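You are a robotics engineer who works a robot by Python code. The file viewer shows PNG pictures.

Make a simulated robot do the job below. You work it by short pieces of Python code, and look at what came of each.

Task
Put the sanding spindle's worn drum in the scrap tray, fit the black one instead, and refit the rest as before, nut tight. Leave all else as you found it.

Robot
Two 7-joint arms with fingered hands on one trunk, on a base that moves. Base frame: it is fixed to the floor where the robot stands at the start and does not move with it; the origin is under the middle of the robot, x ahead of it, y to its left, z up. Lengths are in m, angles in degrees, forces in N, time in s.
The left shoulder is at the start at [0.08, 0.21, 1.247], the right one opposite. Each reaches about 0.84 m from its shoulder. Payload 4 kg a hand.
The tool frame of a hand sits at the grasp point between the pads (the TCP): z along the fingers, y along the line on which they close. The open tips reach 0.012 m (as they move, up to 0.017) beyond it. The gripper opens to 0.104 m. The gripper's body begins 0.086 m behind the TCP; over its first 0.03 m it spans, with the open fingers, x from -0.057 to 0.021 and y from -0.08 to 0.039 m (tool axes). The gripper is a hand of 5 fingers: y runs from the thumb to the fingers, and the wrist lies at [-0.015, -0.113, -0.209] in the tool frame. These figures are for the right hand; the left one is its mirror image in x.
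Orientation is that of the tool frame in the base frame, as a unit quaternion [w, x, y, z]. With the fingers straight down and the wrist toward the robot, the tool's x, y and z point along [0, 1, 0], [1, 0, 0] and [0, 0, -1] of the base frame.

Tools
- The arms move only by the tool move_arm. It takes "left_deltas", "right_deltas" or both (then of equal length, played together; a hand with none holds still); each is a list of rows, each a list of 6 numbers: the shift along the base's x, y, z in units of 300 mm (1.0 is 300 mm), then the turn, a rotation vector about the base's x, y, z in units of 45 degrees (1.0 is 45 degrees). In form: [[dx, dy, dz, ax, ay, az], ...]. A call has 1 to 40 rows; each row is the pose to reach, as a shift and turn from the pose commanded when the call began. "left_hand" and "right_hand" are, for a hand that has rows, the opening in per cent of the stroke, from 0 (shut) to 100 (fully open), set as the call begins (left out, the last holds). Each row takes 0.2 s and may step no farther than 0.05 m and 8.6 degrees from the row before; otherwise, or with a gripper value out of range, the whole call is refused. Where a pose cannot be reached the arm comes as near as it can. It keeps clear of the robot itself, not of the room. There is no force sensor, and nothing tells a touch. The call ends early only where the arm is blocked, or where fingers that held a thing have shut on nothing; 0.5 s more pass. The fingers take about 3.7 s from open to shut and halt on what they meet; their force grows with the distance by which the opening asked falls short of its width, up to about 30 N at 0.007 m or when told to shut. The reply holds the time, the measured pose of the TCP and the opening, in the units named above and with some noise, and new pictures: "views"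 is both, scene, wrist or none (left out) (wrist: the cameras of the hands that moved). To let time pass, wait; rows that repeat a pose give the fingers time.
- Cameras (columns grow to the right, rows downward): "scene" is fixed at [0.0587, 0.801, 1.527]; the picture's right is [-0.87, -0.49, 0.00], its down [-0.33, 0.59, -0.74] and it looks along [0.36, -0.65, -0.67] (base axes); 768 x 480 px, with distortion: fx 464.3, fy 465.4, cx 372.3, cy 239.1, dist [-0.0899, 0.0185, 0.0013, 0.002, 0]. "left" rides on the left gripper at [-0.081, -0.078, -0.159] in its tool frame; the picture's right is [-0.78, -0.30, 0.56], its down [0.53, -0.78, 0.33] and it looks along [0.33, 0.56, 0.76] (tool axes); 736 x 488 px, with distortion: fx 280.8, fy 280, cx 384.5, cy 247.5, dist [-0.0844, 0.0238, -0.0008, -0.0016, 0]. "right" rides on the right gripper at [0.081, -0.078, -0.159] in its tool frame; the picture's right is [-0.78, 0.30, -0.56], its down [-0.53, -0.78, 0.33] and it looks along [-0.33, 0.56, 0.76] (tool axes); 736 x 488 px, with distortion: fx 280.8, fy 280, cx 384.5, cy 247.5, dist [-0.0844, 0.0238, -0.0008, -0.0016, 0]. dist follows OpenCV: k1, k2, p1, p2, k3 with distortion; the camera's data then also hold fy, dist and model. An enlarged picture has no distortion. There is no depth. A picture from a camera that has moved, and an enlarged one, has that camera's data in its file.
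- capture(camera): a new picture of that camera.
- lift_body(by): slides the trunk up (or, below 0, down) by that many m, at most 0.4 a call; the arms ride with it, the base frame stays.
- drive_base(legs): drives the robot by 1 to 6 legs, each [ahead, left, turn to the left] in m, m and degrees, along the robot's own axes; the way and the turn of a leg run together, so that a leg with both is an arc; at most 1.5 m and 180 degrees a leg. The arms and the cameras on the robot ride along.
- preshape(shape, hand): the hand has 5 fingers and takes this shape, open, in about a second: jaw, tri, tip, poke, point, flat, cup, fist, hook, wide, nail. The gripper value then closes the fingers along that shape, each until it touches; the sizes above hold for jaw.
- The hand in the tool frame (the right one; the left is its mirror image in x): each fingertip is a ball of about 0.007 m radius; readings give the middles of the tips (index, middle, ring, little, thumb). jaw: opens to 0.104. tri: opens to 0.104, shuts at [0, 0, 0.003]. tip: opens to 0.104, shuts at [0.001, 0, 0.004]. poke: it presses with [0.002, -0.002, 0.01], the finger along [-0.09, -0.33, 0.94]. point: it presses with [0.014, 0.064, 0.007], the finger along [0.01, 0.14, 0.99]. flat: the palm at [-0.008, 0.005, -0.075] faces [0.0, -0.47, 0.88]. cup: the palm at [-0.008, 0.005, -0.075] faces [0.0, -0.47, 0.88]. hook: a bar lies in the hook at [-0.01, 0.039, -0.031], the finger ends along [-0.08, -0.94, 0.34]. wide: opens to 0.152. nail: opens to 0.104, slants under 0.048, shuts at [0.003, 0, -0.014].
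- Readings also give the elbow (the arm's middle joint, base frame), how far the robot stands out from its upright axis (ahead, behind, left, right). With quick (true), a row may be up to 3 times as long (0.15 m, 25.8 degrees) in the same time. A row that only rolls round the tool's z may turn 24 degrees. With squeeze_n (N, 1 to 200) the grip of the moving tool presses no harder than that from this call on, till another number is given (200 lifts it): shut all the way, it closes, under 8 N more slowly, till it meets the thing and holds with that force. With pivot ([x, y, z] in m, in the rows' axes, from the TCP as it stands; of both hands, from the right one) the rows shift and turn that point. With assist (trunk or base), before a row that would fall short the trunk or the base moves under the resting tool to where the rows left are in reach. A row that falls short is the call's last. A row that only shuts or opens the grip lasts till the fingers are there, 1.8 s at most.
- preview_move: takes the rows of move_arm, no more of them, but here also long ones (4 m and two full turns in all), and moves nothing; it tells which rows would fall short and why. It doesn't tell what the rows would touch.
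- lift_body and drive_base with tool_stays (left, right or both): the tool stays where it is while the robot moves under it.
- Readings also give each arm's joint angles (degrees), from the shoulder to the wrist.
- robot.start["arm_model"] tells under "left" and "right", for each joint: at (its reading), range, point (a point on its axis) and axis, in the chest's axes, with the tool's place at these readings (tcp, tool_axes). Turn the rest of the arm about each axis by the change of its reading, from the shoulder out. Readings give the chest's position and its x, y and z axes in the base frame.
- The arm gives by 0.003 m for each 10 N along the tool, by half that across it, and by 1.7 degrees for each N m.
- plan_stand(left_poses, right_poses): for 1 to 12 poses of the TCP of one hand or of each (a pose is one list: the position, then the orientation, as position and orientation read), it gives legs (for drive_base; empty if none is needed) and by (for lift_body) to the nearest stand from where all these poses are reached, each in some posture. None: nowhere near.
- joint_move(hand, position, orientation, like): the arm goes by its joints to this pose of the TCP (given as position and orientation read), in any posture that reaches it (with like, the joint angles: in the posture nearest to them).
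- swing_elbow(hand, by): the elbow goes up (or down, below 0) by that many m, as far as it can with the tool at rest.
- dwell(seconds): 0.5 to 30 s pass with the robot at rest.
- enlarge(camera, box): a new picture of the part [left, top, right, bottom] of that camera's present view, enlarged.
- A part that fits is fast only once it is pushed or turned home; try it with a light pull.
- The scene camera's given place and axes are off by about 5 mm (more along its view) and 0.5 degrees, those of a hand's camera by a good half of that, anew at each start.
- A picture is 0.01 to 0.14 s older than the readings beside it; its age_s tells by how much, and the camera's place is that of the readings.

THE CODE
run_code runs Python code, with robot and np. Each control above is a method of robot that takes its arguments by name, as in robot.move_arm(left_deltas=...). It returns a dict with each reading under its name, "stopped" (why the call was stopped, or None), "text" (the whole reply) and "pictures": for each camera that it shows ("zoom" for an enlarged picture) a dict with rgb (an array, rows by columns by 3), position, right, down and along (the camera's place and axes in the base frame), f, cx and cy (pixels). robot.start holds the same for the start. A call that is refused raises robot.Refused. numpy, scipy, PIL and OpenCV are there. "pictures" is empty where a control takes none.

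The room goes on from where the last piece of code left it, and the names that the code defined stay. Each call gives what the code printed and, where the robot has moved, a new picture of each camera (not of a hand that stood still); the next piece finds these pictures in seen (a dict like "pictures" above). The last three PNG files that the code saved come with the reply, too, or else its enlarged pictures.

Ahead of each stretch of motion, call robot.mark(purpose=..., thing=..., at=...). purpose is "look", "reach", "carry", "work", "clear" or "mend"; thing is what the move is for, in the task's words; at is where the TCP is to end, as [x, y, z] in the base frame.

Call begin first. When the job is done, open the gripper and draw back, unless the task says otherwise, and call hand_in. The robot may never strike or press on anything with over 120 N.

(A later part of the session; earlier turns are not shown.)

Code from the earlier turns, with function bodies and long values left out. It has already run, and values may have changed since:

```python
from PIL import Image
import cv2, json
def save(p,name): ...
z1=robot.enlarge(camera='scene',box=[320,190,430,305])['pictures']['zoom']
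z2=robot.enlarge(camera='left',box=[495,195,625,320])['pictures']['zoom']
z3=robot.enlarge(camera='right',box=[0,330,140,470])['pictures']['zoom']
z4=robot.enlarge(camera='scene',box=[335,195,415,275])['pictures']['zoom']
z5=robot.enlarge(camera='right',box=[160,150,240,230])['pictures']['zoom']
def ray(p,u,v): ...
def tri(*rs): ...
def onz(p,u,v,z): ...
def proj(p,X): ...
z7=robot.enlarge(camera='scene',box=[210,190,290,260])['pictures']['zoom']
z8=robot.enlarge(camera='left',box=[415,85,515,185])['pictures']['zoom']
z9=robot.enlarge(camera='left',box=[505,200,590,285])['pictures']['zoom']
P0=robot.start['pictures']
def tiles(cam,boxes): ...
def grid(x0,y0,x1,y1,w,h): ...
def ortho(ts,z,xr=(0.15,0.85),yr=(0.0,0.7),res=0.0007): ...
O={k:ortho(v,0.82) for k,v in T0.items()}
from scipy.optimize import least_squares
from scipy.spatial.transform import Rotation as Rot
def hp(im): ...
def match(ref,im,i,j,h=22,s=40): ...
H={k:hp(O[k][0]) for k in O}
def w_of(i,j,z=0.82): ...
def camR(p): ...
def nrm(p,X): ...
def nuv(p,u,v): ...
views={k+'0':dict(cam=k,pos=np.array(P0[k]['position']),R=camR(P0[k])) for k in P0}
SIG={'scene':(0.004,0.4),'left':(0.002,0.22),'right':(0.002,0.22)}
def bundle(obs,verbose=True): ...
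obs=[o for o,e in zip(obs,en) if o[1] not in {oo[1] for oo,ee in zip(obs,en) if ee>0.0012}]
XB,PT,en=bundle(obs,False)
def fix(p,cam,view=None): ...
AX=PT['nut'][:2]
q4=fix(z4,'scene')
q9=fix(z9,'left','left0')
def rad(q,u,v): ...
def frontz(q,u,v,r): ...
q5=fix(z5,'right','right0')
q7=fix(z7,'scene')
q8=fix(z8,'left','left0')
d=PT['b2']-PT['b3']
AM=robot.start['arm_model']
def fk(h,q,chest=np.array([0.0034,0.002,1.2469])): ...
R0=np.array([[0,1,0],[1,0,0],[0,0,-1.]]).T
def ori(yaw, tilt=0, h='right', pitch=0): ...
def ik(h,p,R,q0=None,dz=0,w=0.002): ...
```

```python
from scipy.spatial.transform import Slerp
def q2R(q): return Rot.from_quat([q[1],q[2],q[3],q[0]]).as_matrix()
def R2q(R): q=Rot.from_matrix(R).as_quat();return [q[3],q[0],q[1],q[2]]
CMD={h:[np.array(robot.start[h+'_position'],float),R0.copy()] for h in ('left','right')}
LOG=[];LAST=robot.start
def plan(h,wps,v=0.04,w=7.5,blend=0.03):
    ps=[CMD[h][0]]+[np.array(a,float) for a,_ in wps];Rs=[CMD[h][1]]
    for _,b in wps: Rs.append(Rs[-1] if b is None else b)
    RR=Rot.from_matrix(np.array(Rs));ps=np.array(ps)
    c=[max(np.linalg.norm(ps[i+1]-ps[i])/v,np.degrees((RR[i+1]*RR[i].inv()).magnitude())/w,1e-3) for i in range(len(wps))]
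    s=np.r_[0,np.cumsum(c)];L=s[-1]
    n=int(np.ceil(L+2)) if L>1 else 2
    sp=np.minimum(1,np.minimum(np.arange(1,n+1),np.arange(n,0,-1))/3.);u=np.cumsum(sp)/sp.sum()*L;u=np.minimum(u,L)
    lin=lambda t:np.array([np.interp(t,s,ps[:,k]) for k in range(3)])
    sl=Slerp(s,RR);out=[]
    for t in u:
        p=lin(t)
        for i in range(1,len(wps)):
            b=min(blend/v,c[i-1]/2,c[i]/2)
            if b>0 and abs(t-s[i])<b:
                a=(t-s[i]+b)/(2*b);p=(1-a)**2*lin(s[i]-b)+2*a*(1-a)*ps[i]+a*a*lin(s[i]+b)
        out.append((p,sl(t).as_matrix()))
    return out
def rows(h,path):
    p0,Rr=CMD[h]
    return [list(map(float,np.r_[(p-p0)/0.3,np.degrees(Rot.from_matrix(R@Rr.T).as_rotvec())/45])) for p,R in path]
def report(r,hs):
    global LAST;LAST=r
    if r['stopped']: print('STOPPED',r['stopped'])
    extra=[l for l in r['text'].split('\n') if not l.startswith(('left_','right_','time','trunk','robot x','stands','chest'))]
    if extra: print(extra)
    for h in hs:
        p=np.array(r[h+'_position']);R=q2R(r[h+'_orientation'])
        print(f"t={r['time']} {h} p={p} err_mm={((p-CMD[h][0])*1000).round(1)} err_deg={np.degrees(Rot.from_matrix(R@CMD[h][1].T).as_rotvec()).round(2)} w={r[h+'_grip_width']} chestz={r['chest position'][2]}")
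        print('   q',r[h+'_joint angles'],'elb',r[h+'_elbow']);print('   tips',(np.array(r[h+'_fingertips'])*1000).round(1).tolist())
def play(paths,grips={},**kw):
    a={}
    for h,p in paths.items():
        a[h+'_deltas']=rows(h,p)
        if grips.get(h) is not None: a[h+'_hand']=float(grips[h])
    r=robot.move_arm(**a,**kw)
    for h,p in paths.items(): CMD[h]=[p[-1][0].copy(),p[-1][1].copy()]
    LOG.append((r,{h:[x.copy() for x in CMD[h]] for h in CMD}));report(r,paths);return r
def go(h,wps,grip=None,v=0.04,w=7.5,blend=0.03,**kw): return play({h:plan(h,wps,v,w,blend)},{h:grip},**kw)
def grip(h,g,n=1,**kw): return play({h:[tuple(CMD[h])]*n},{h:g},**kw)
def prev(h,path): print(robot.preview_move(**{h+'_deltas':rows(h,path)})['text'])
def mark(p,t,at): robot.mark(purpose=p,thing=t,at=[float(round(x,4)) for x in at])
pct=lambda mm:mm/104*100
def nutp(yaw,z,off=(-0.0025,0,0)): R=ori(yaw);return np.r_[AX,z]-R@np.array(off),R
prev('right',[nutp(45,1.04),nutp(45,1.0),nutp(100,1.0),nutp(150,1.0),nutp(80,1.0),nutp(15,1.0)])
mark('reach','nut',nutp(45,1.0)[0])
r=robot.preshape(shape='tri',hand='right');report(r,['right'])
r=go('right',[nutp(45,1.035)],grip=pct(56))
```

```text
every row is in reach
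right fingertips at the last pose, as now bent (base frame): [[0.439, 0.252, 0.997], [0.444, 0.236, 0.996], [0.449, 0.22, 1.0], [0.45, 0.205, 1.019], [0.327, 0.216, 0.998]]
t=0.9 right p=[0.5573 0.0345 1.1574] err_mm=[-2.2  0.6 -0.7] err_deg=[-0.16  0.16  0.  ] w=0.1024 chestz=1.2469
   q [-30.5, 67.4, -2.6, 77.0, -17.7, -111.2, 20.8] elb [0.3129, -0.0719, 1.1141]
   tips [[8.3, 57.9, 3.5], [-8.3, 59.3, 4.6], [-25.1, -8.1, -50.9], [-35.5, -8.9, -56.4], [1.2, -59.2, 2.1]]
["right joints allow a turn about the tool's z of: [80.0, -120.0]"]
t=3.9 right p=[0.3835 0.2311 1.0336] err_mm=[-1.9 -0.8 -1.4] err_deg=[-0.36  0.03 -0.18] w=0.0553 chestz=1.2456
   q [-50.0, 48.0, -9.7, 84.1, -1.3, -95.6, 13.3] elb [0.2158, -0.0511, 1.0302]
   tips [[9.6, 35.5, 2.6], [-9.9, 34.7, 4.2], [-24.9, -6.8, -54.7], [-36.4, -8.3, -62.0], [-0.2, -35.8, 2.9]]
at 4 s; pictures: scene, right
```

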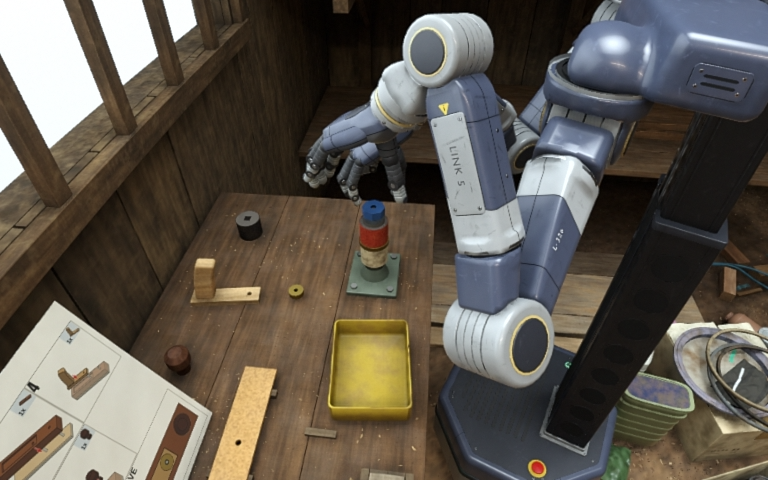

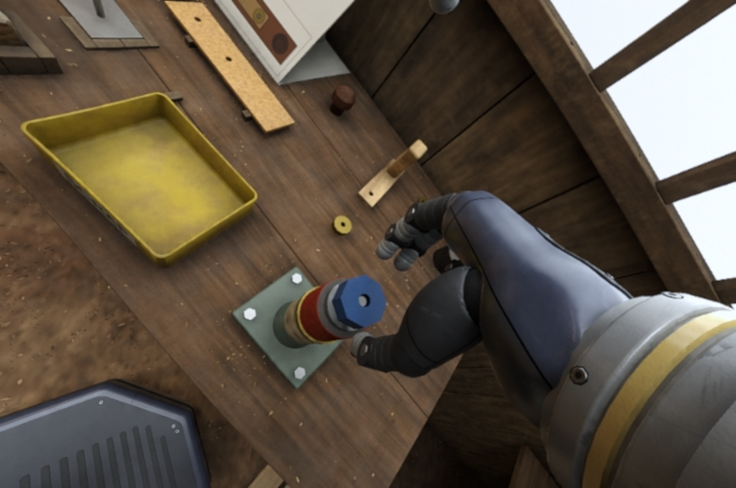

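```python
MOUNT={'right':(np.array([0.081,-0.078,-0.159]),None),'left':(np.array([-0.081,-0.078,-0.159]),None)}
def addview(cam,name,boxes=None,s=30,show=False):
    p=robot.capture(camera=cam)['pictures'][cam]
    if boxes is None: boxes=grid(0,0,480,488,240,160) if cam=='right' else grid(280,0,736,488,240,160)
    ts=tiles(cam,boxes);o=ortho(ts,0.82)[0];h=hp(o)
    if show: Image.fromarray(o).save('o.png')
    views[name]=dict(cam=cam,pos=np.array(p['position']),R=camR(p))
    global obs
    obs=[x for x in obs if x[0]!=name];have={x[1] for x in obs if x[0]=='left0'};n=0
    for i in range(70,930,30):
        for j in range(70,930,30):
            nm=f't{i}_{j}'
            if nm not in have: continue
            m=match(H['left'],h,i,j,s=s)
            if m: obs.append((name,nm,nrm(p,w_of(m[0],m[1]))));n+=1
    print(name,n,'matches');return p
def zoom(cam,X,half=45,name=None,p=None):
    p=p or robot.capture(camera=cam)['pictures'][cam]
    u,v=proj(fix(p,cam),np.array(X))[0];h_,w_=p['rgb'].shape[:2]
    b=[int(max(0,u-half*1.5)),int(max(0,v-half)),int(min(w_,u+half*1.5)),int(min(h_,v+half))]
    z=robot.enlarge(camera=cam,box=b)['pictures']['zoom']
    if name: save(z,name)
    return z
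p=addview('right','right1')
for pp,r_ in ((P0['right'],robot.start),(p,LAST)):
    R=q2R(r_['right_orientation']);print(R.T@(pp['position']-r_['right_position']),'\n',(R.T@camR(pp)).round(4))
print(CMD['right'][1].T@(p['position']-CMD['right'][0]),'\n',(CMD['right'][1].T@camR(p)).round(4))
za=zoom('right',np.r_[AX,0.99],45,'a.png');print(proj(fix(za,'right'),PT['nut']))
```

```text
right1 136 matches
[ 0.07987695 -0.08042305 -0.15769954] 
 [[-0.7758 -0.5345 -0.3354]
 [ 0.295  -0.777   0.556 ]
 [-0.5578  0.3324  0.7605]]
[ 0.08084677 -0.07892649 -0.15706215] 
 [[-0.7746 -0.5364 -0.335 ]
 [ 0.2971 -0.7763  0.5559]
 [-0.5583  0.3311  0.7607]]
[ 0.08258378 -0.07983485 -0.1557    ] 
 [[-0.7732 -0.5353 -0.3399]
 [ 0.2974 -0.7796  0.5512]
 [-0.56    0.3251  0.762 ]]
[[415.10589522 229.58474908]]
at 4 s; pictures: a.png
```

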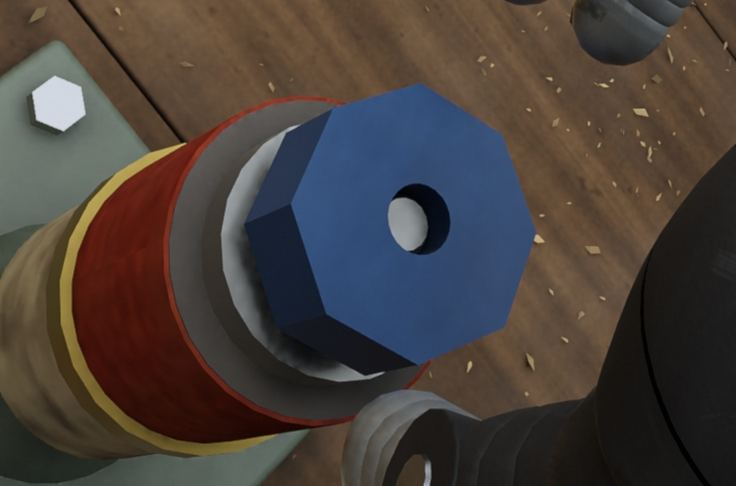

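```python
obs+=[('right1','nut',nuv(za,419,219)),('right1','b1',nuv(za,58.5,104))]
XB,PT,en=bundle(obs)
MS={'right':[],'left':[]}
def addmount(h,pp,r_):
    R=q2R(r_[h+'_orientation']);Rc=camR(pp);MS[h].append((Rc.T@(np.array(r_[h+'_position'])-pp['position']),Rc.T@R))
addmount('right',P0['right'],robot.start);addmount('right',p,LAST)
for r_ in (robot.start,LAST): addmount('left',P0['left'] if r_ is robot.start else robot.capture(camera='left')['pictures']['left'],r_)
def tcp(h,pp=None):
    pp=pp or robot.capture(camera=h)['pictures'][h]
    Rm=Rot.from_matrix(np.array([m[1] for m in MS[h]])).mean().as_matrix();R=camR(pp)@Rm
    return pp['position']-R@MOUNT[h][0],R
for h in MS: 
    t,R=tcp(h);print(h,t.round(4),((t-CMD[h][0])*1000).round(1),np.degrees(Rot.from_matrix(R@CMD[h][1].T).as_rotvec()).round(2))
zb=zoom('left',np.r_[AX,1.0],60)
def draw(z,cam,pts=(),circles=(),balls=(),name=None,view=None):
    q=fix(z,cam,view);im=z['rgb'].copy()
    for X in pts:
        u,v=proj(q,np.array(X))[0];cv2.drawMarker(im,(int(round(u)),int(round(v))),(0,255,0),cv2.MARKER_CROSS,9,1)
    for c in circles:
        a=np.linspace(0,2*np.pi,73);Rr=c[2] if len(c)>2 else np.eye(3)
        W=np.array(c[0])+c[1]*np.c_[np.cos(a),np.sin(a),0*a]@Rr.T
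        for u,v in proj(q,W): cv2.circle(im,(int(round(u)),int(round(v))),1,(0,255,255),-1)
    for X in balls:
        d=X-q['position'];d/=np.linalg.norm(d);e1=np.cross(d,[0,0,1.]);e1/=np.linalg.norm(e1);e2=np.cross(d,e1);a=np.linspace(0,2*np.pi,25)
        for u,v in proj(q,X+0.007*(np.outer(np.cos(a),e1)+np.outer(np.sin(a),e2))): cv2.circle(im,(int(round(u)),int(round(v))),1,(255,0,255),-1)
    if name: Image.fromarray(im).save(name)
    return im
def tipsW(h): t,R=tcp(h);return [t+R@np.array(x) for x in LAST[h+'_fingertips']]
draw(zb,'left',pts=[PT['nut']],balls=tipsW('right'),name='b.png')
draw(zoom('right',np.r_[AX,1.03],80),'right',pts=[PT['nut']],balls=tipsW('right'),name='a.png')
_=draw(zoom('scene',np.r_[AX,1.03],45),'scene',pts=[PT['nut']],balls=tipsW('right'),name='c.png')
```

```text
table z 0.8194 +- 0.002 med err 0.00015259246970595274
scene [-3.3  0.1 -3.7] [-0.29 -0.67  0.5 ] sd [2.  1.7 2.5] [0.04 0.1  0.09]
left [-0.5  1.   2.8] [ 0.08 -0.12  0.29] sd [1.2 1.1 1.2] [0.1  0.09 0.11]
right [-0.7  1.8 -3.3] [ 0.01 -0.18 -0.13] sd [1.1 1.1 1.2] [0.09 0.08 0.11]
  right0 [-0.2 -0.   0.2] [-0.06 -0.01 -0.05] 174 0.00016
  left0 [-0.   0.   0.1] [ 0.01 -0.02  0.04] 272 0.00014
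  right1 [ 0.1  0.1 -0.3] [ 0.06 -0.01  0.04] 138 0.00017
b1 [0.4027 0.2878 0.8358] [0.0002 0.0005 0.0004]
b2 [0.336  0.2606 0.8359] [0.0001 0.    ]
b3 [0.3709 0.1753 0.8358] [0.0005 0.0003 0.0001]
blk [0.7039 0.2513 0.8637] [0.0001 0.0007 0.0006]
nut [0.3868 0.2316 1.0021] [0.0002 0.0007 0.0005]
right [0.3829 0.2303 1.0317] [-2.5 -1.5 -3.3] [-0.4   0.03 -0.12]
left [0.3315 0.3606 1.1525] [-2.4  0.6 -0.7] [-0.19  0.03  0.  ]
at 4 s; pictures: b.png, a.png, c.png
```

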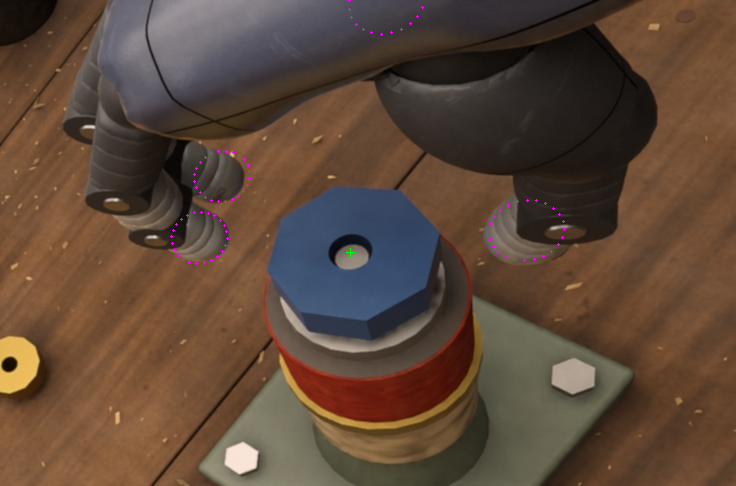

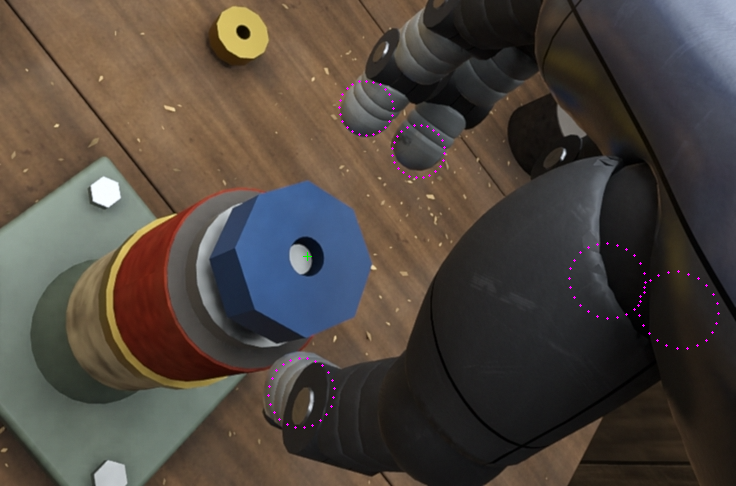

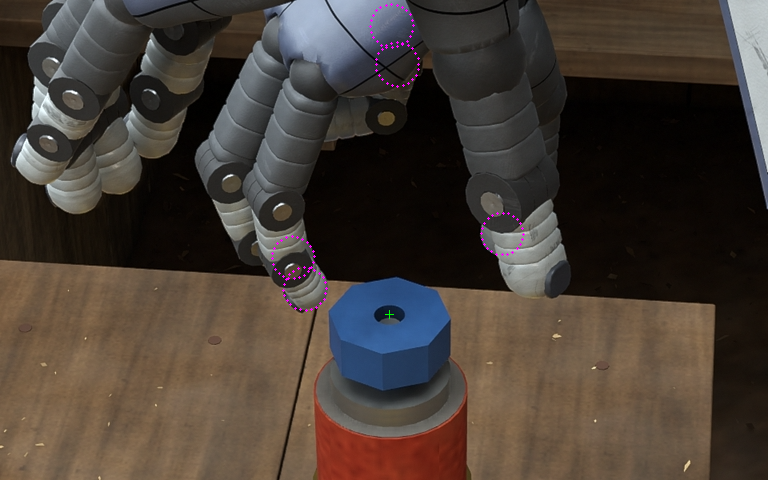

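```python
AX=np.array([0.3869,0.2313])
CMD['right'][0]=np.array([0.3832,0.2307,1.0326]);CMD['left'][0]=np.array([0.3320,0.3605,1.1528])
def nutp(yaw,z): return np.r_[AX,z],ori(yaw)
mark('reach','nut',nutp(45,0.9965)[0])
r=go('right',[(np.r_[AX,1.02],None),nutp(45,0.9965)],v=0.015)
r=grip('right',0)
def st(h):
    pp=robot.capture(camera=h)['pictures'][h];addmount(h,pp,LAST)
    t,R=tcp(h,pp);print(h,'tcp by cam',t.round(4),((t-CMD[h][0])*1000).round(1),np.degrees(Rot.from_matrix(R@CMD[h][1].T).as_rotvec()).round(2));return t,R
st('right')
za=zoom('right',np.r_[AX,0.995],70,'a.png');zb=zoom('left',np.r_[AX,0.995],45,'b.png');zc=zoom('scene',np.r_[AX,0.97],40,'c.png')
```

```text
["right joints allow a turn about the tool's z of: [90.0, -120.0]"]
t=5.3 right p=[0.3859 0.2299 0.9994] err_mm=[-1.  -1.4  2.9] err_deg=[-0.36  0.03 -0.18] w=0.0553 chestz=1.2456
   q [-49.3, 43.7, -10.1, 83.4, -1.7, -90.6, 13.3] elb [0.2085, -0.0667, 1.016]
   tips [[9.6, 35.5, 2.6], [-9.9, 34.7, 4.2], [-24.9, -6.8, -54.7], [-36.4, -8.3, -62.0], [-0.2, -35.8, 2.9]]
["right joints allow a turn about the tool's z of: [90.0, -120.0]"]
t=7.4 right p=[0.3855 0.2295 0.9995] err_mm=[-1.4 -1.8  3. ] err_deg=[-0.36  0.03 -0.18] w=0.0333 chestz=1.2456
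   q [-49.4, 43.6, -10.1, 83.5, -1.7, -90.6, 13.4] elb [0.2085, -0.0667, 1.016]
   tips [[9.3, 27.3, 2.8], [-9.9, 26.0, 2.9], [-24.9, -6.7, -61.2], [-35.3, -7.5, -66.6], [0.0, -21.2, 2.2]]
right tcp by cam [0.3856 0.2293 0.9984] [-1.3 -2.   1.9] [-0.24 -0.02 -0.16]
at 7 s; pictures: scene, right, a.png, b.png, c.png
```

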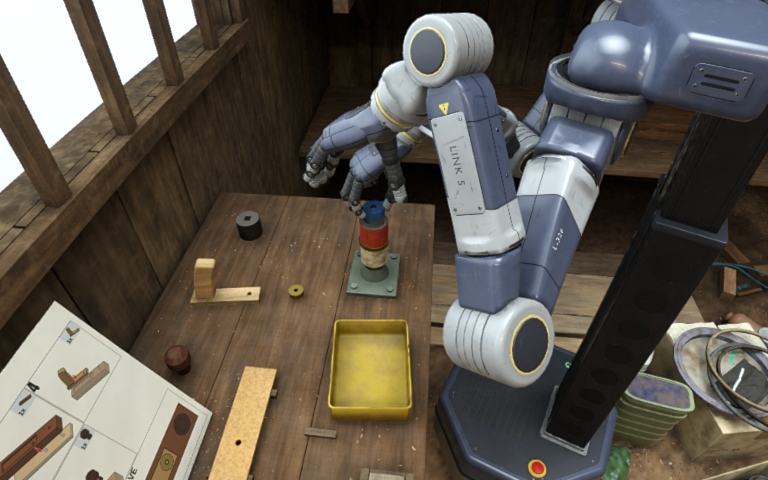

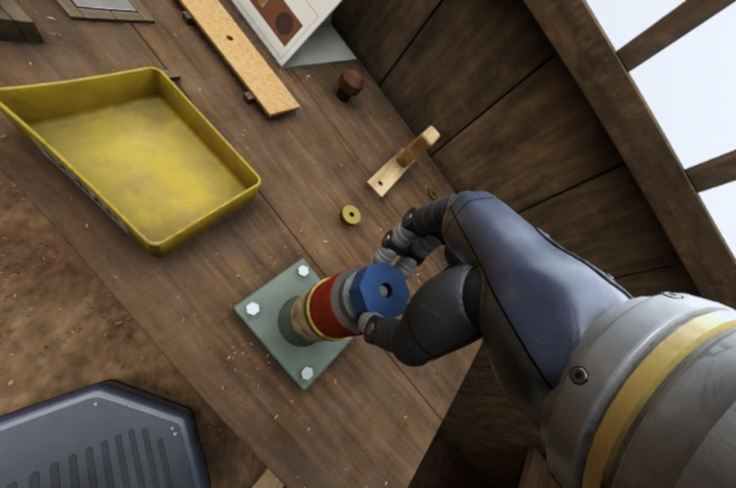

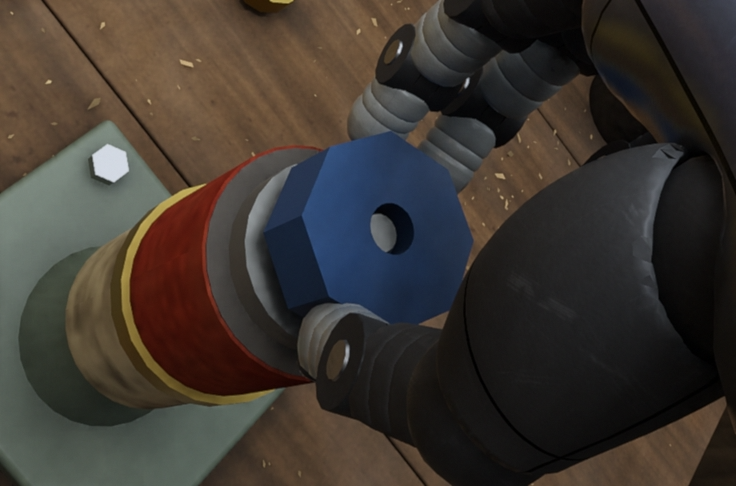

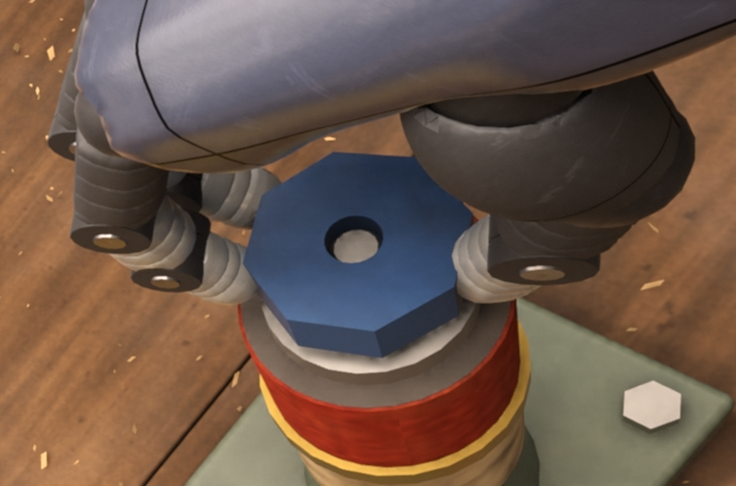

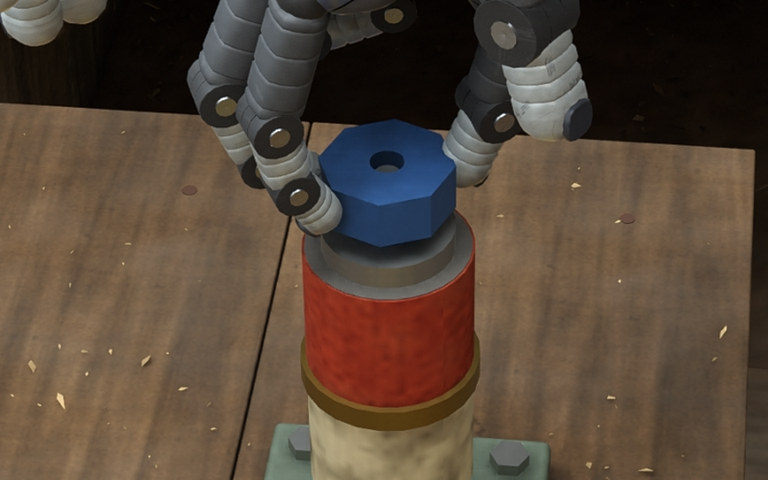

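```python
CMD['right'][0]=CMD['right'][0]+np.array([-0.001,-0.0015,0.001])
print(CMD['right'][0])
mark('work','nut',nutp(150,0.998)[0])
r=go('right',[nutp(78,0.9978)],w=7.5)
st('right')
za=zoom('right',np.r_[AX,0.995],70,'a.png');zb1=zoom('left',np.r_[AX,0.995],45,'b.png');zc1=zoom('scene',np.r_[AX,0.97],40,'c.png')
```

```text
[0.3859 0.2298 0.9975]
["right joints allow a turn about the tool's z of: [120.0, -80.0]"]
t=9.2 right p=[0.3879 0.2304 0.9986] err_mm=[ 1.  -0.9  0.8] err_deg=[-0.35 -0.08 -0.74] w=0.0291 chestz=1.2471
   q [-42.5, 46.8, -8.7, 77.6, 21.9, -89.6, -20.2] elb [0.2335, -0.072, 1.0276]
   tips [[8.8, 23.3, 2.8], [-9.6, 22.2, 3.1], [-25.2, -3.1, -66.0], [-36.9, -5.7, -70.7], [6.3, -21.3, 3.5]]
right tcp by cam [0.3862 0.2302 0.9987] [-0.7 -1.1  0.9] [-0.46  0.06 -0.71]
at 9 s; pictures: scene, right, a.png, b.png, c.png
```

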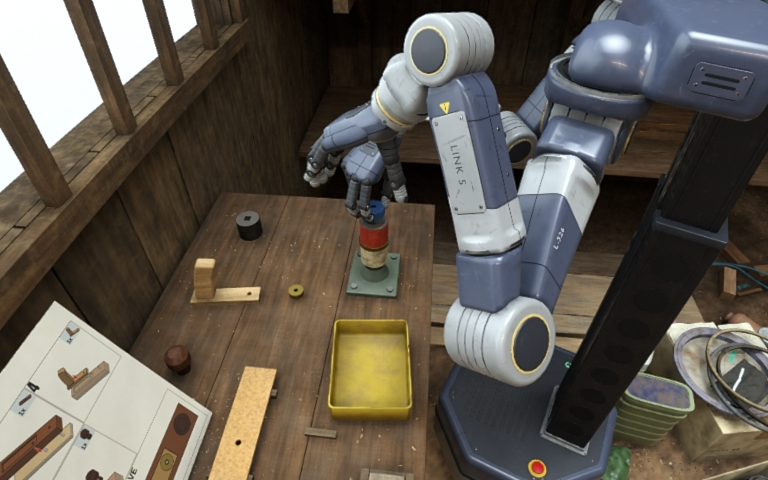

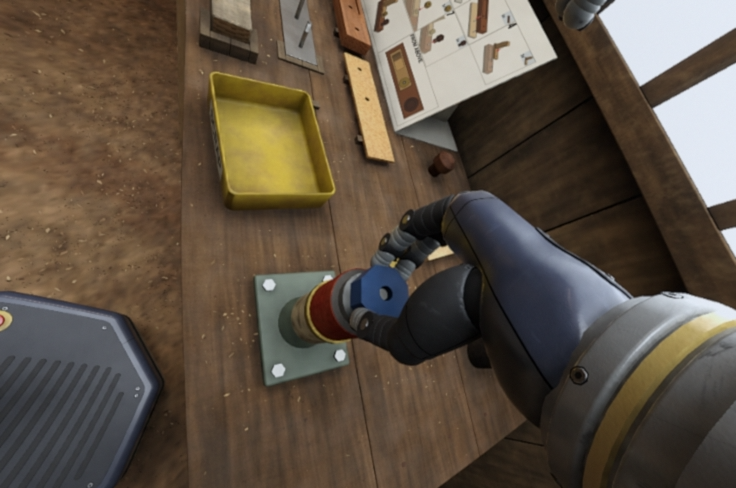

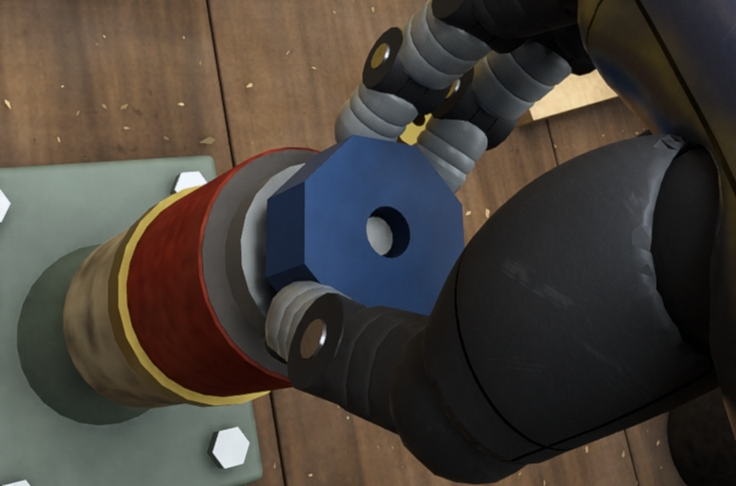

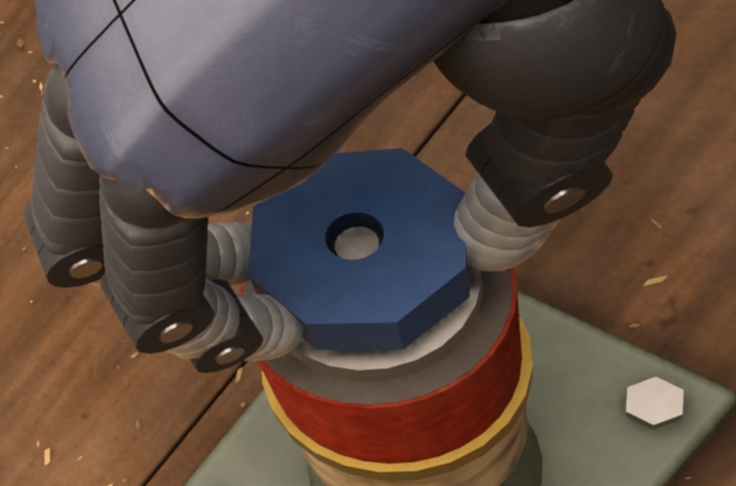

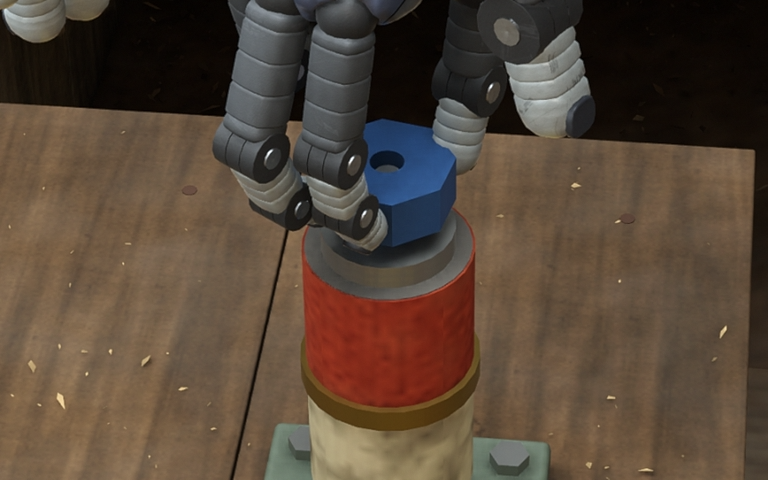

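```python
def corners(z,cam,pts,zz,c=None):
    q=fix(z,cam);W=np.array([onz(q,u,v,zz) for u,v in pts]);c0=onz(q,*c,zz) if c else np.r_[AX,zz];d=W-c0
    print(c0.round(4),np.hypot(d[:,0],d[:,1]).round(4),(np.degrees(np.arctan2(d[:,1],d[:,0]))%45).round(1))
corners(zb,'left',[(334,152),(378,333),(292,319),(244,256)],1.002,(353,239))
corners(zb1,'left',[(402,148),(397,322),(305,323),(466,267),(253,203)],1.002,(354,236))
corners(za,'right',[(355,135),(304,181),(304,264),(462,206)],1.002,(388,232))
save(robot.enlarge(camera='right',box=[170,60,350,220])['pictures']['zoom'],'a.png')
```

```text
[0.3868 0.2316 1.002 ] [0.0209 0.0216 0.0205 0.0205] [21.9 23.9 24.5 18. ]
[0.3875 0.2314 1.002 ] [0.0211 0.021  0.0209 0.0212 0.0215] [32.8 33.2 32.1 33.3 30.3]
[0.3868 0.2318 1.002 ] [0.021  0.0212 0.0211 0.0211] [31.7 33.  33.2 32. ]
at 9 s; pictures: a.png
```

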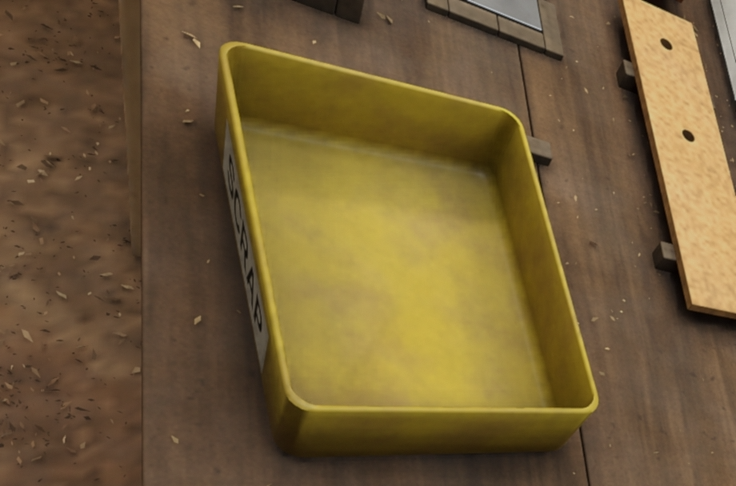

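```python
r=go('right',[nutp(108,0.998)],w=7.5)
st('right')
za=zoom('right',np.r_[AX,0.995],70,'a.png');zb1=zoom('left',np.r_[AX,0.995],45,'b.png');zc1=zoom('scene',np.r_[AX,0.97],40,'c.png')
```

```text
["right joints allow a turn about the tool's z of: [150.0, -50.0]"]
t=10.9 right p=[0.3855 0.2287 0.999 ] err_mm=[-1.4 -2.6  1. ] err_deg=[-0.41  0.4  -0.17] w=0.029 chestz=1.2468
   q [-39.0, 54.5, -8.8, 62.8, 39.6, -95.8, -50.7] elb [0.2618, -0.066, 1.0566]
   tips [[10.6, 20.8, 3.0], [-8.6, 25.3, 3.2], [-25.2, -3.1, -66.0], [-36.9, -5.7, -70.7], [-2.6, -21.7, 2.0]]
right tcp by cam [0.3859 0.2282 1.    ] [-1.  -3.1  2. ] [-0.53  0.43 -0.2 ]
at 11 s; pictures: scene, right, a.png, b.png, c.png
```

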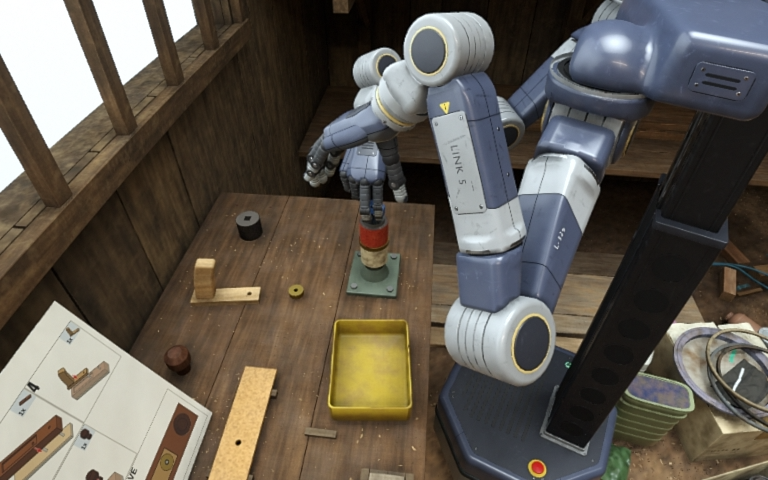

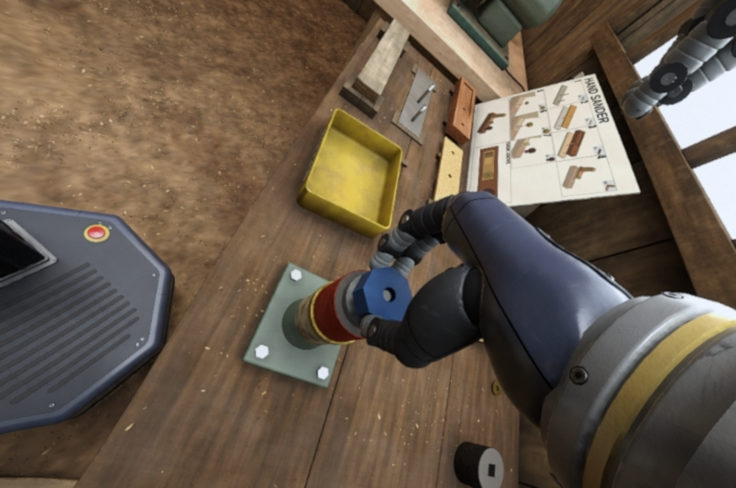

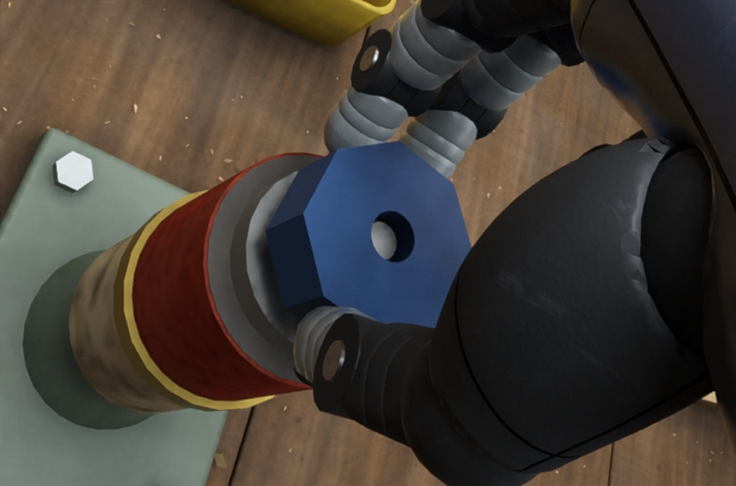

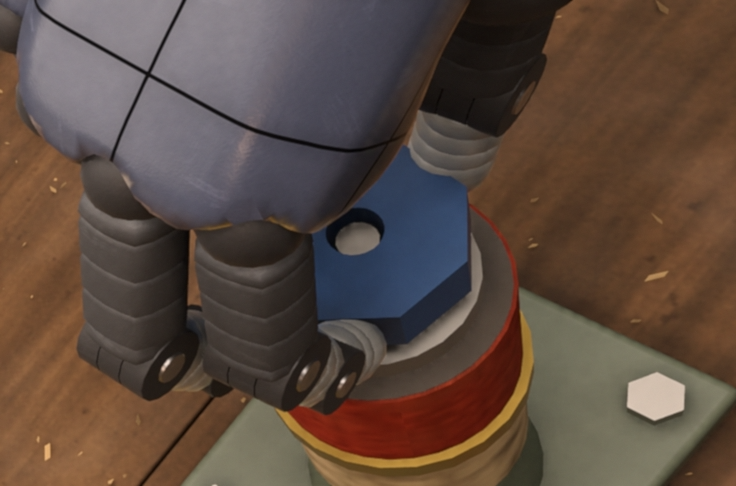

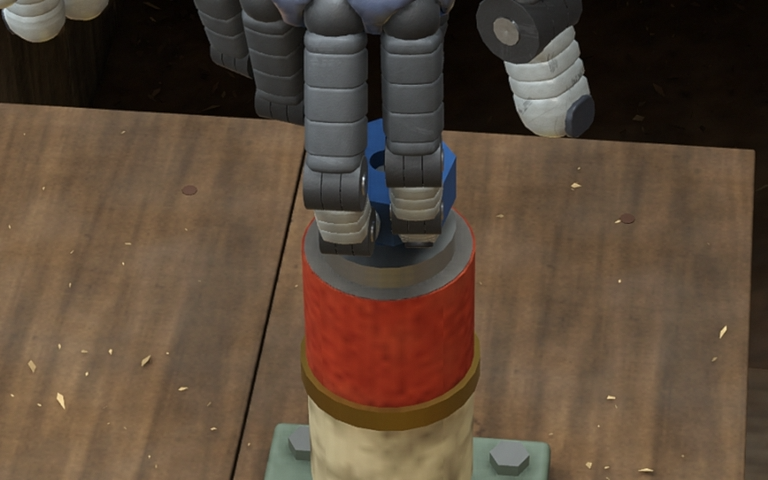

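```python
def topmap(z,cam,zz,c=None,half=0.025,n=300):
    q=fix(z,cam);c=AX if c is None else c
    xs=np.linspace(half,-half,n);X,Y=np.meshgrid(xs+c[0],xs+c[1],indexing='ij')
    uv=proj(q,np.c_[X.ravel(),Y.ravel(),np.full(X.size,zz)]).reshape(n,n,2).astype(np.float32)
    return cv2.remap(z['rgb'],uv[...,0],uv[...,1],cv2.INTER_LINEAR)
def enh(im):
    f=im.astype(np.float32);m=((f[...,2]>f[...,0]*1.35)&(f[...,2]>60)).astype(np.uint8);m=cv2.erode(m,np.ones((9,9),np.uint8)).astype(np.float32)
    g=np.log(f.sum(2)+5);B=lambda s:cv2.GaussianBlur(g*m,(0,0),s)/(cv2.GaussianBlur(m,(0,0),s)+1e-6)
    return np.clip(128+(B(3)-B(25))*m*3500,0,255).astype(np.uint8)
zr=zoom('right',np.r_[AX,1.0],42)
ims=[topmap(z9,'left',1.002),topmap(z4,'scene',1.002),topmap(zr,'right',1.002),topmap(zb1,'left',1.002)]
Image.fromarray(np.vstack([np.hstack(ims),np.hstack([np.dstack([enh(i)]*3) for i in ims])])).save('a.png')
Image.fromarray(cv2.resize(np.hstack([zc['rgb'][110:270,350:480],zc1['rgb'][110:270,350:480]]),None,fx=4,fy=4,interpolation=cv2.INTER_CUBIC)).save('b.png')
```

```text
at 11 s; pictures: a.png, b.png
```

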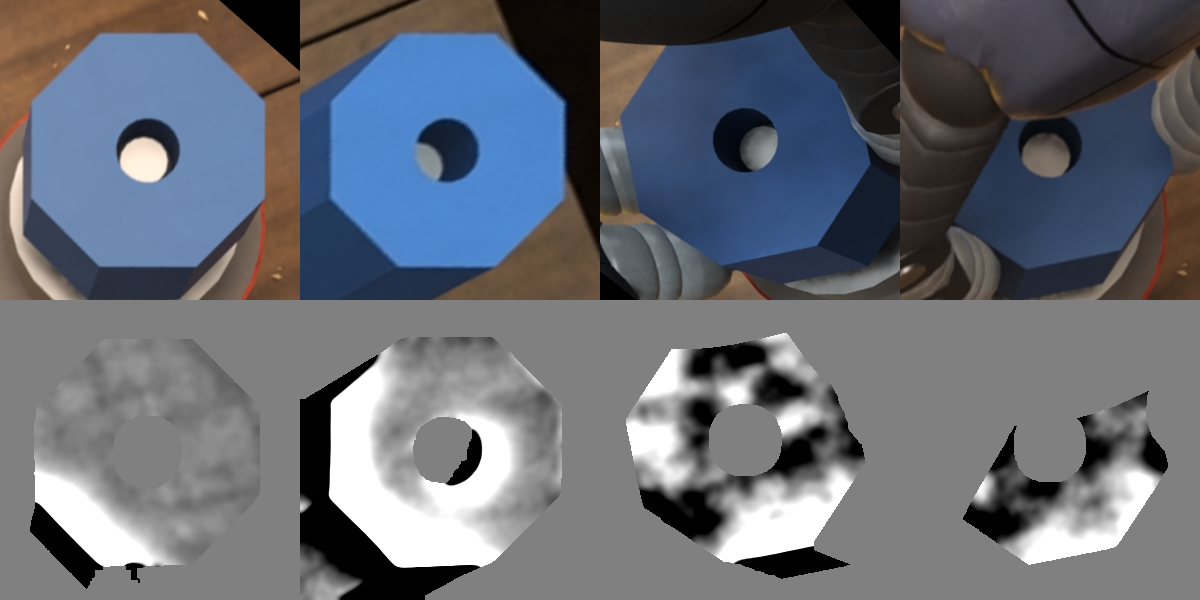

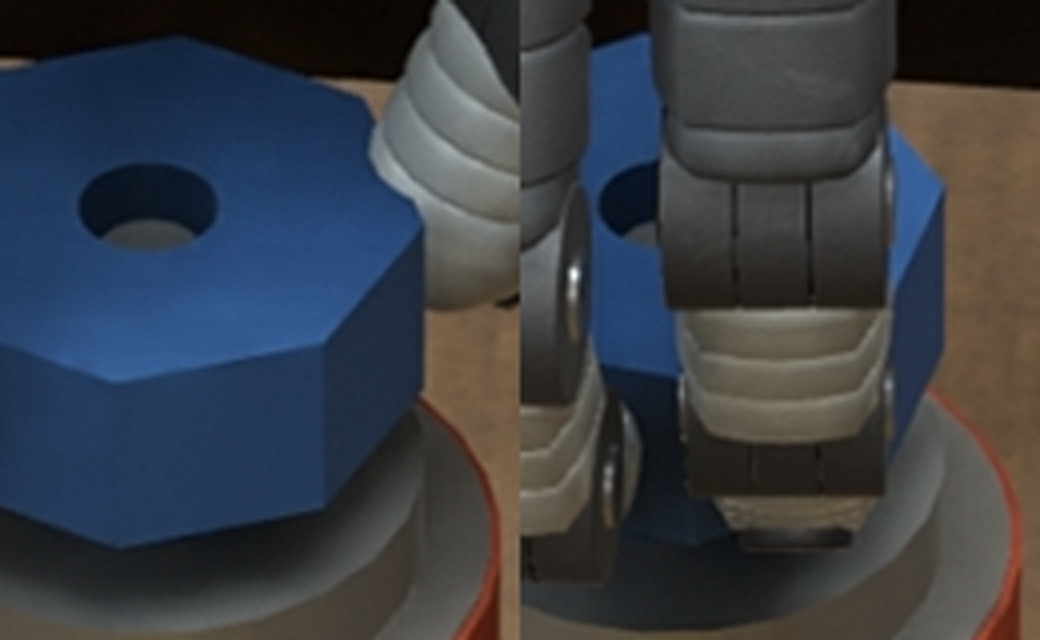

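```python
p=addview('right','right2',boxes=grid(160,100,560,488,200,133))
obs+=[('right2','nut',nuv(za,393,237)),('right2','b2',nuv(za,74,171.5))]
XB,PT,en=bundle(obs)
r=go('right',[(np.r_[AX+[0.001,0.002],0.998],ori(135))],w=7.5)
st('right')
za=zoom('right',np.r_[AX,0.995],70,'a.png');zb1=zoom('left',np.r_[AX,0.995],45,'b.png');zc1=zoom('scene',np.r_[AX,0.97],40,'c.png')
```

```text
right2 99 matches
table z 0.8208 +- 0.0018 med err 0.0001627706071575622
scene [-4.1 -0.8 -1.7] [-0.27 -0.67  0.5 ] sd [1.6 1.4 2. ] [0.04 0.09 0.08]
left [-1.1 -0.1  3.3] [ 0.08 -0.09  0.28] sd [1.  0.8 1.1] [0.1  0.09 0.11]
right [-0.1  1.3 -2.5] [-0.05 -0.16 -0.09] sd [0.8 0.6 1.1] [0.08 0.07 0.09]
  right0 [-0.2 -0.2 -0.1] [ 0.01 -0.08 -0.1 ] 174 0.00017
  left0 [-0.  -0.   0.1] [ 0.01 -0.01  0.04] 272 0.00014
  right1 [ 0.8  0.1 -0.9] [ 0.09 -0.02 -0.03] 138 0.00018
  right2 [-0.6  0.1  0.8] [-0.1   0.07  0.11] 101 0.00021
b1 [0.4036 0.2875 0.8371] [0.0002 0.0004 0.0004]
b2 [0.3373 0.2602 0.8366] [0.0003 0.0004 0.0002]
b3 [0.3719 0.1752 0.8371] [0.0005 0.0003 0.    ]
blk [0.7042 0.251  0.8649] [0.0001 0.0006 0.0005]
nut [0.3882 0.2316 1.0027] [0.0006 0.0012 0.0005 0.0012]
["right joints allow a turn about the tool's z of: [170.0, -20.0]"]
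t=12.5 right p=[0.3879 0.2283 1.    ] err_mm=[ 0. -5.  2.] err_deg=[-0.7   0.2   0.03] w=0.0285 chestz=1.2474
   q [-39.2, 65.7, -11.0, 41.6, 48.2, -102.7, -78.3] elb [0.2878, -0.049, 1.1046]
   tips [[11.0, 22.9, 3.0], [-8.6, 25.3, 3.2], [-25.2, -3.1, -66.0], [-36.9, -5.7, -70.7], [1.9, -20.8, 3.2]]
right tcp by cam [0.3875 0.2286 0.9991] [-0.4 -4.7  1.1] [-0.64  0.27  0.1 ]
at 12 s; pictures: scene, right, a.png, b.png, c.png
```

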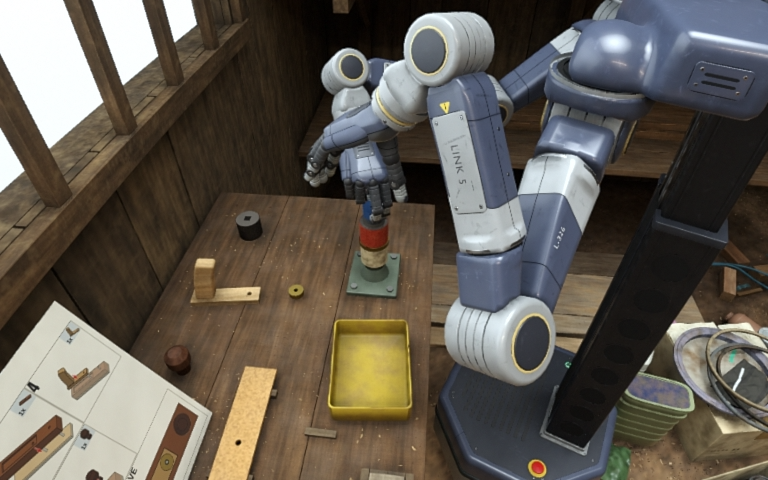

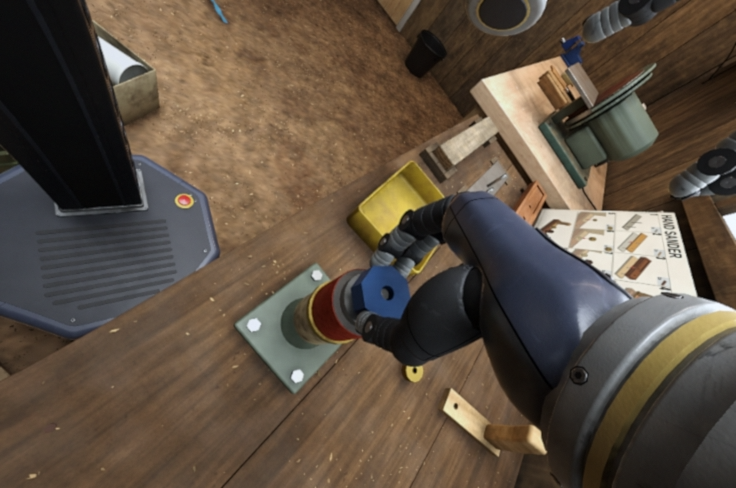

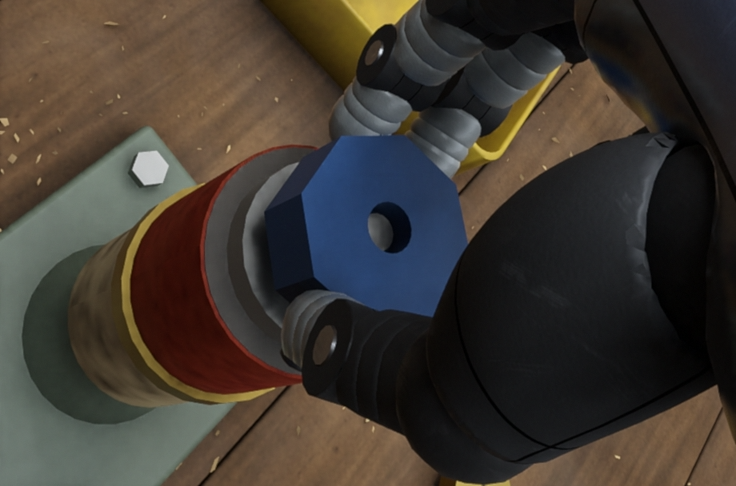

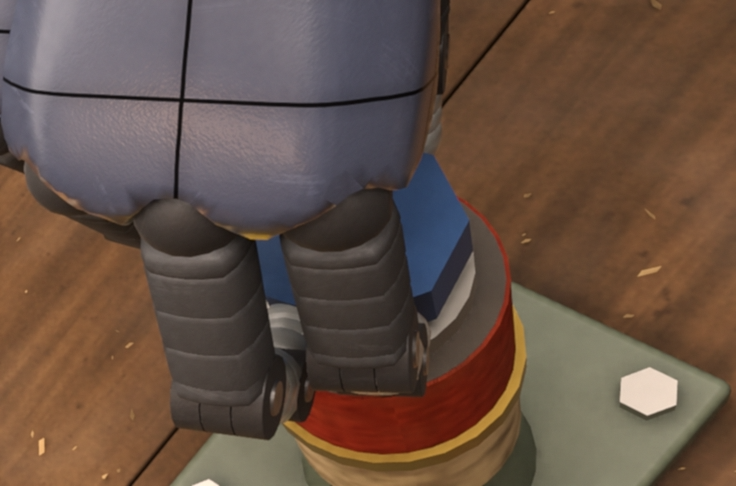

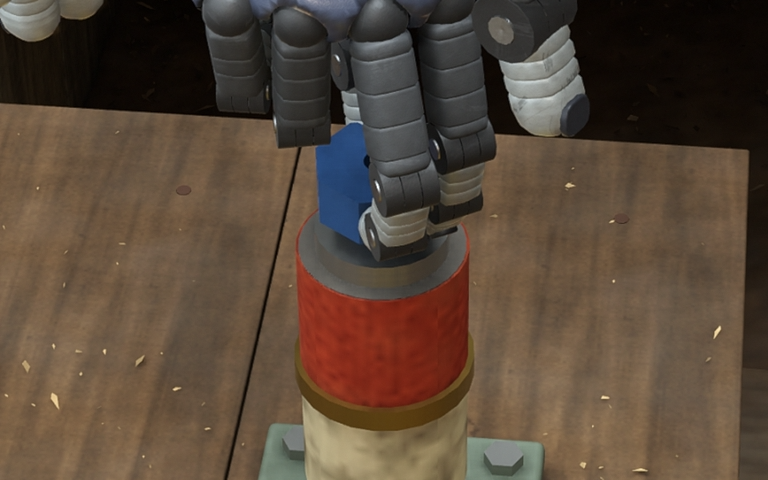

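```python
from scipy.optimize import minimize
from scipy.ndimage import map_coordinates
def gradim(z,s):
    f=np.log(z['rgb'].astype(np.float32)+15);f=cv2.GaussianBlur(f,(0,0),s)
    return cv2.Sobel(f,cv2.CV_32F,1,0)/8*s,cv2.Sobel(f,cv2.CV_32F,0,1)/8*s
def escore(q,G,W,T,cap=0.08):
    a=proj(q,W);b=proj(q,W+1e-4*T);t=b-a;t/=np.linalg.norm(t,axis=1)[:,None]+1e-12
    g=np.stack([-t[:,1]*map_coordinates(G[0][...,c],[a[:,1],a[:,0]],order=1)+t[:,0]*map_coordinates(G[1][...,c],[a[:,1],a[:,0]],order=1) for c in range(3)],1)
    return np.mean(np.tanh(np.linalg.norm(g,axis=1)/cap/1.7))
def poly(r,n,a0,k=10):
    a=np.radians(a0)+np.arange(n+1)*2*np.pi/n;V=r*np.c_[np.cos(a),np.sin(a),0*a];t=(np.arange(k)+.5)/k
    W=np.concatenate([V[i]+np.outer(t,V[i+1]-V[i]) for i in range(n)]);T=np.repeat(np.diff(V,axis=0),k,0)
    return W,T/np.linalg.norm(T,axis=1)[:,None]
def circ(r,n=48): return poly(r/np.cos(np.pi/n),n,0,1)
def cat(*m): return np.concatenate([a for a,_ in m]),np.concatenate([b for _,b in m])
def nutfit(z,cam,zz,c=None,name=None):
    q=fix(z,cam);c=AX if c is None else c
    def f(x,G):
        W,T=cat(poly(0.0211,8,x[2]*3),circ(0.0053,24));return -escore(q,G,W+np.r_[c+x[:2]/1000,zz],T)
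    G=gradim(z,5);best=min((minimize(f,[0,0,a/3],args=(G,),method='Nelder-Mead',options=dict(initial_simplex=np.array([0,0,a/3])+np.vstack([np.zeros(3),np.eye(3)]))) for a in range(0,45,9)),key=lambda s:s.fun)
    G=gradim(z,1.5);s=minimize(f,best.x,args=(G,),method='Nelder-Mead',options=dict(initial_simplex=best.x+np.vstack([np.zeros(3),0.3*np.eye(3)])))
    C=np.r_[c+s.x[:2]/1000,zz];ang=(s.x[2]*3)%45
    if name:
        im=z['rgb'].copy()
        for u,v in proj(q,cat(poly(0.0211,8,ang),circ(0.0053,24))[0]+C): cv2.circle(im,(int(round(u)),int(round(v))),1,(0,255,0),-1)
        Image.fromarray(im).save(name)
    print(cam,'nut',C.round(4),'corner',round(ang,1),'flat',round((ang-22.5)%45,1),'score',round(-s.fun,2));return C,ang
nutfit(z9,'left',1.0025);nutfit(z4,'scene',1.0025);nutfit(zr,'right',1.0025)
C,ang=nutfit(za,'right',1.0025,name='a.png')
```

```text
left nut [0.3881 0.2315 1.0025] corner 22.4 flat 44.9 score 0.98
scene nut [0.3881 0.2311 1.0025] corner 22.3 flat 44.8 score 0.99
right nut [0.3884 0.2328 1.0025] corner 35.3 flat 12.8 score 0.75
right nut [0.3859 0.2321 1.0025] corner 10.3 flat 32.8 score 0.79
at 12 s; pictures: a.png
```

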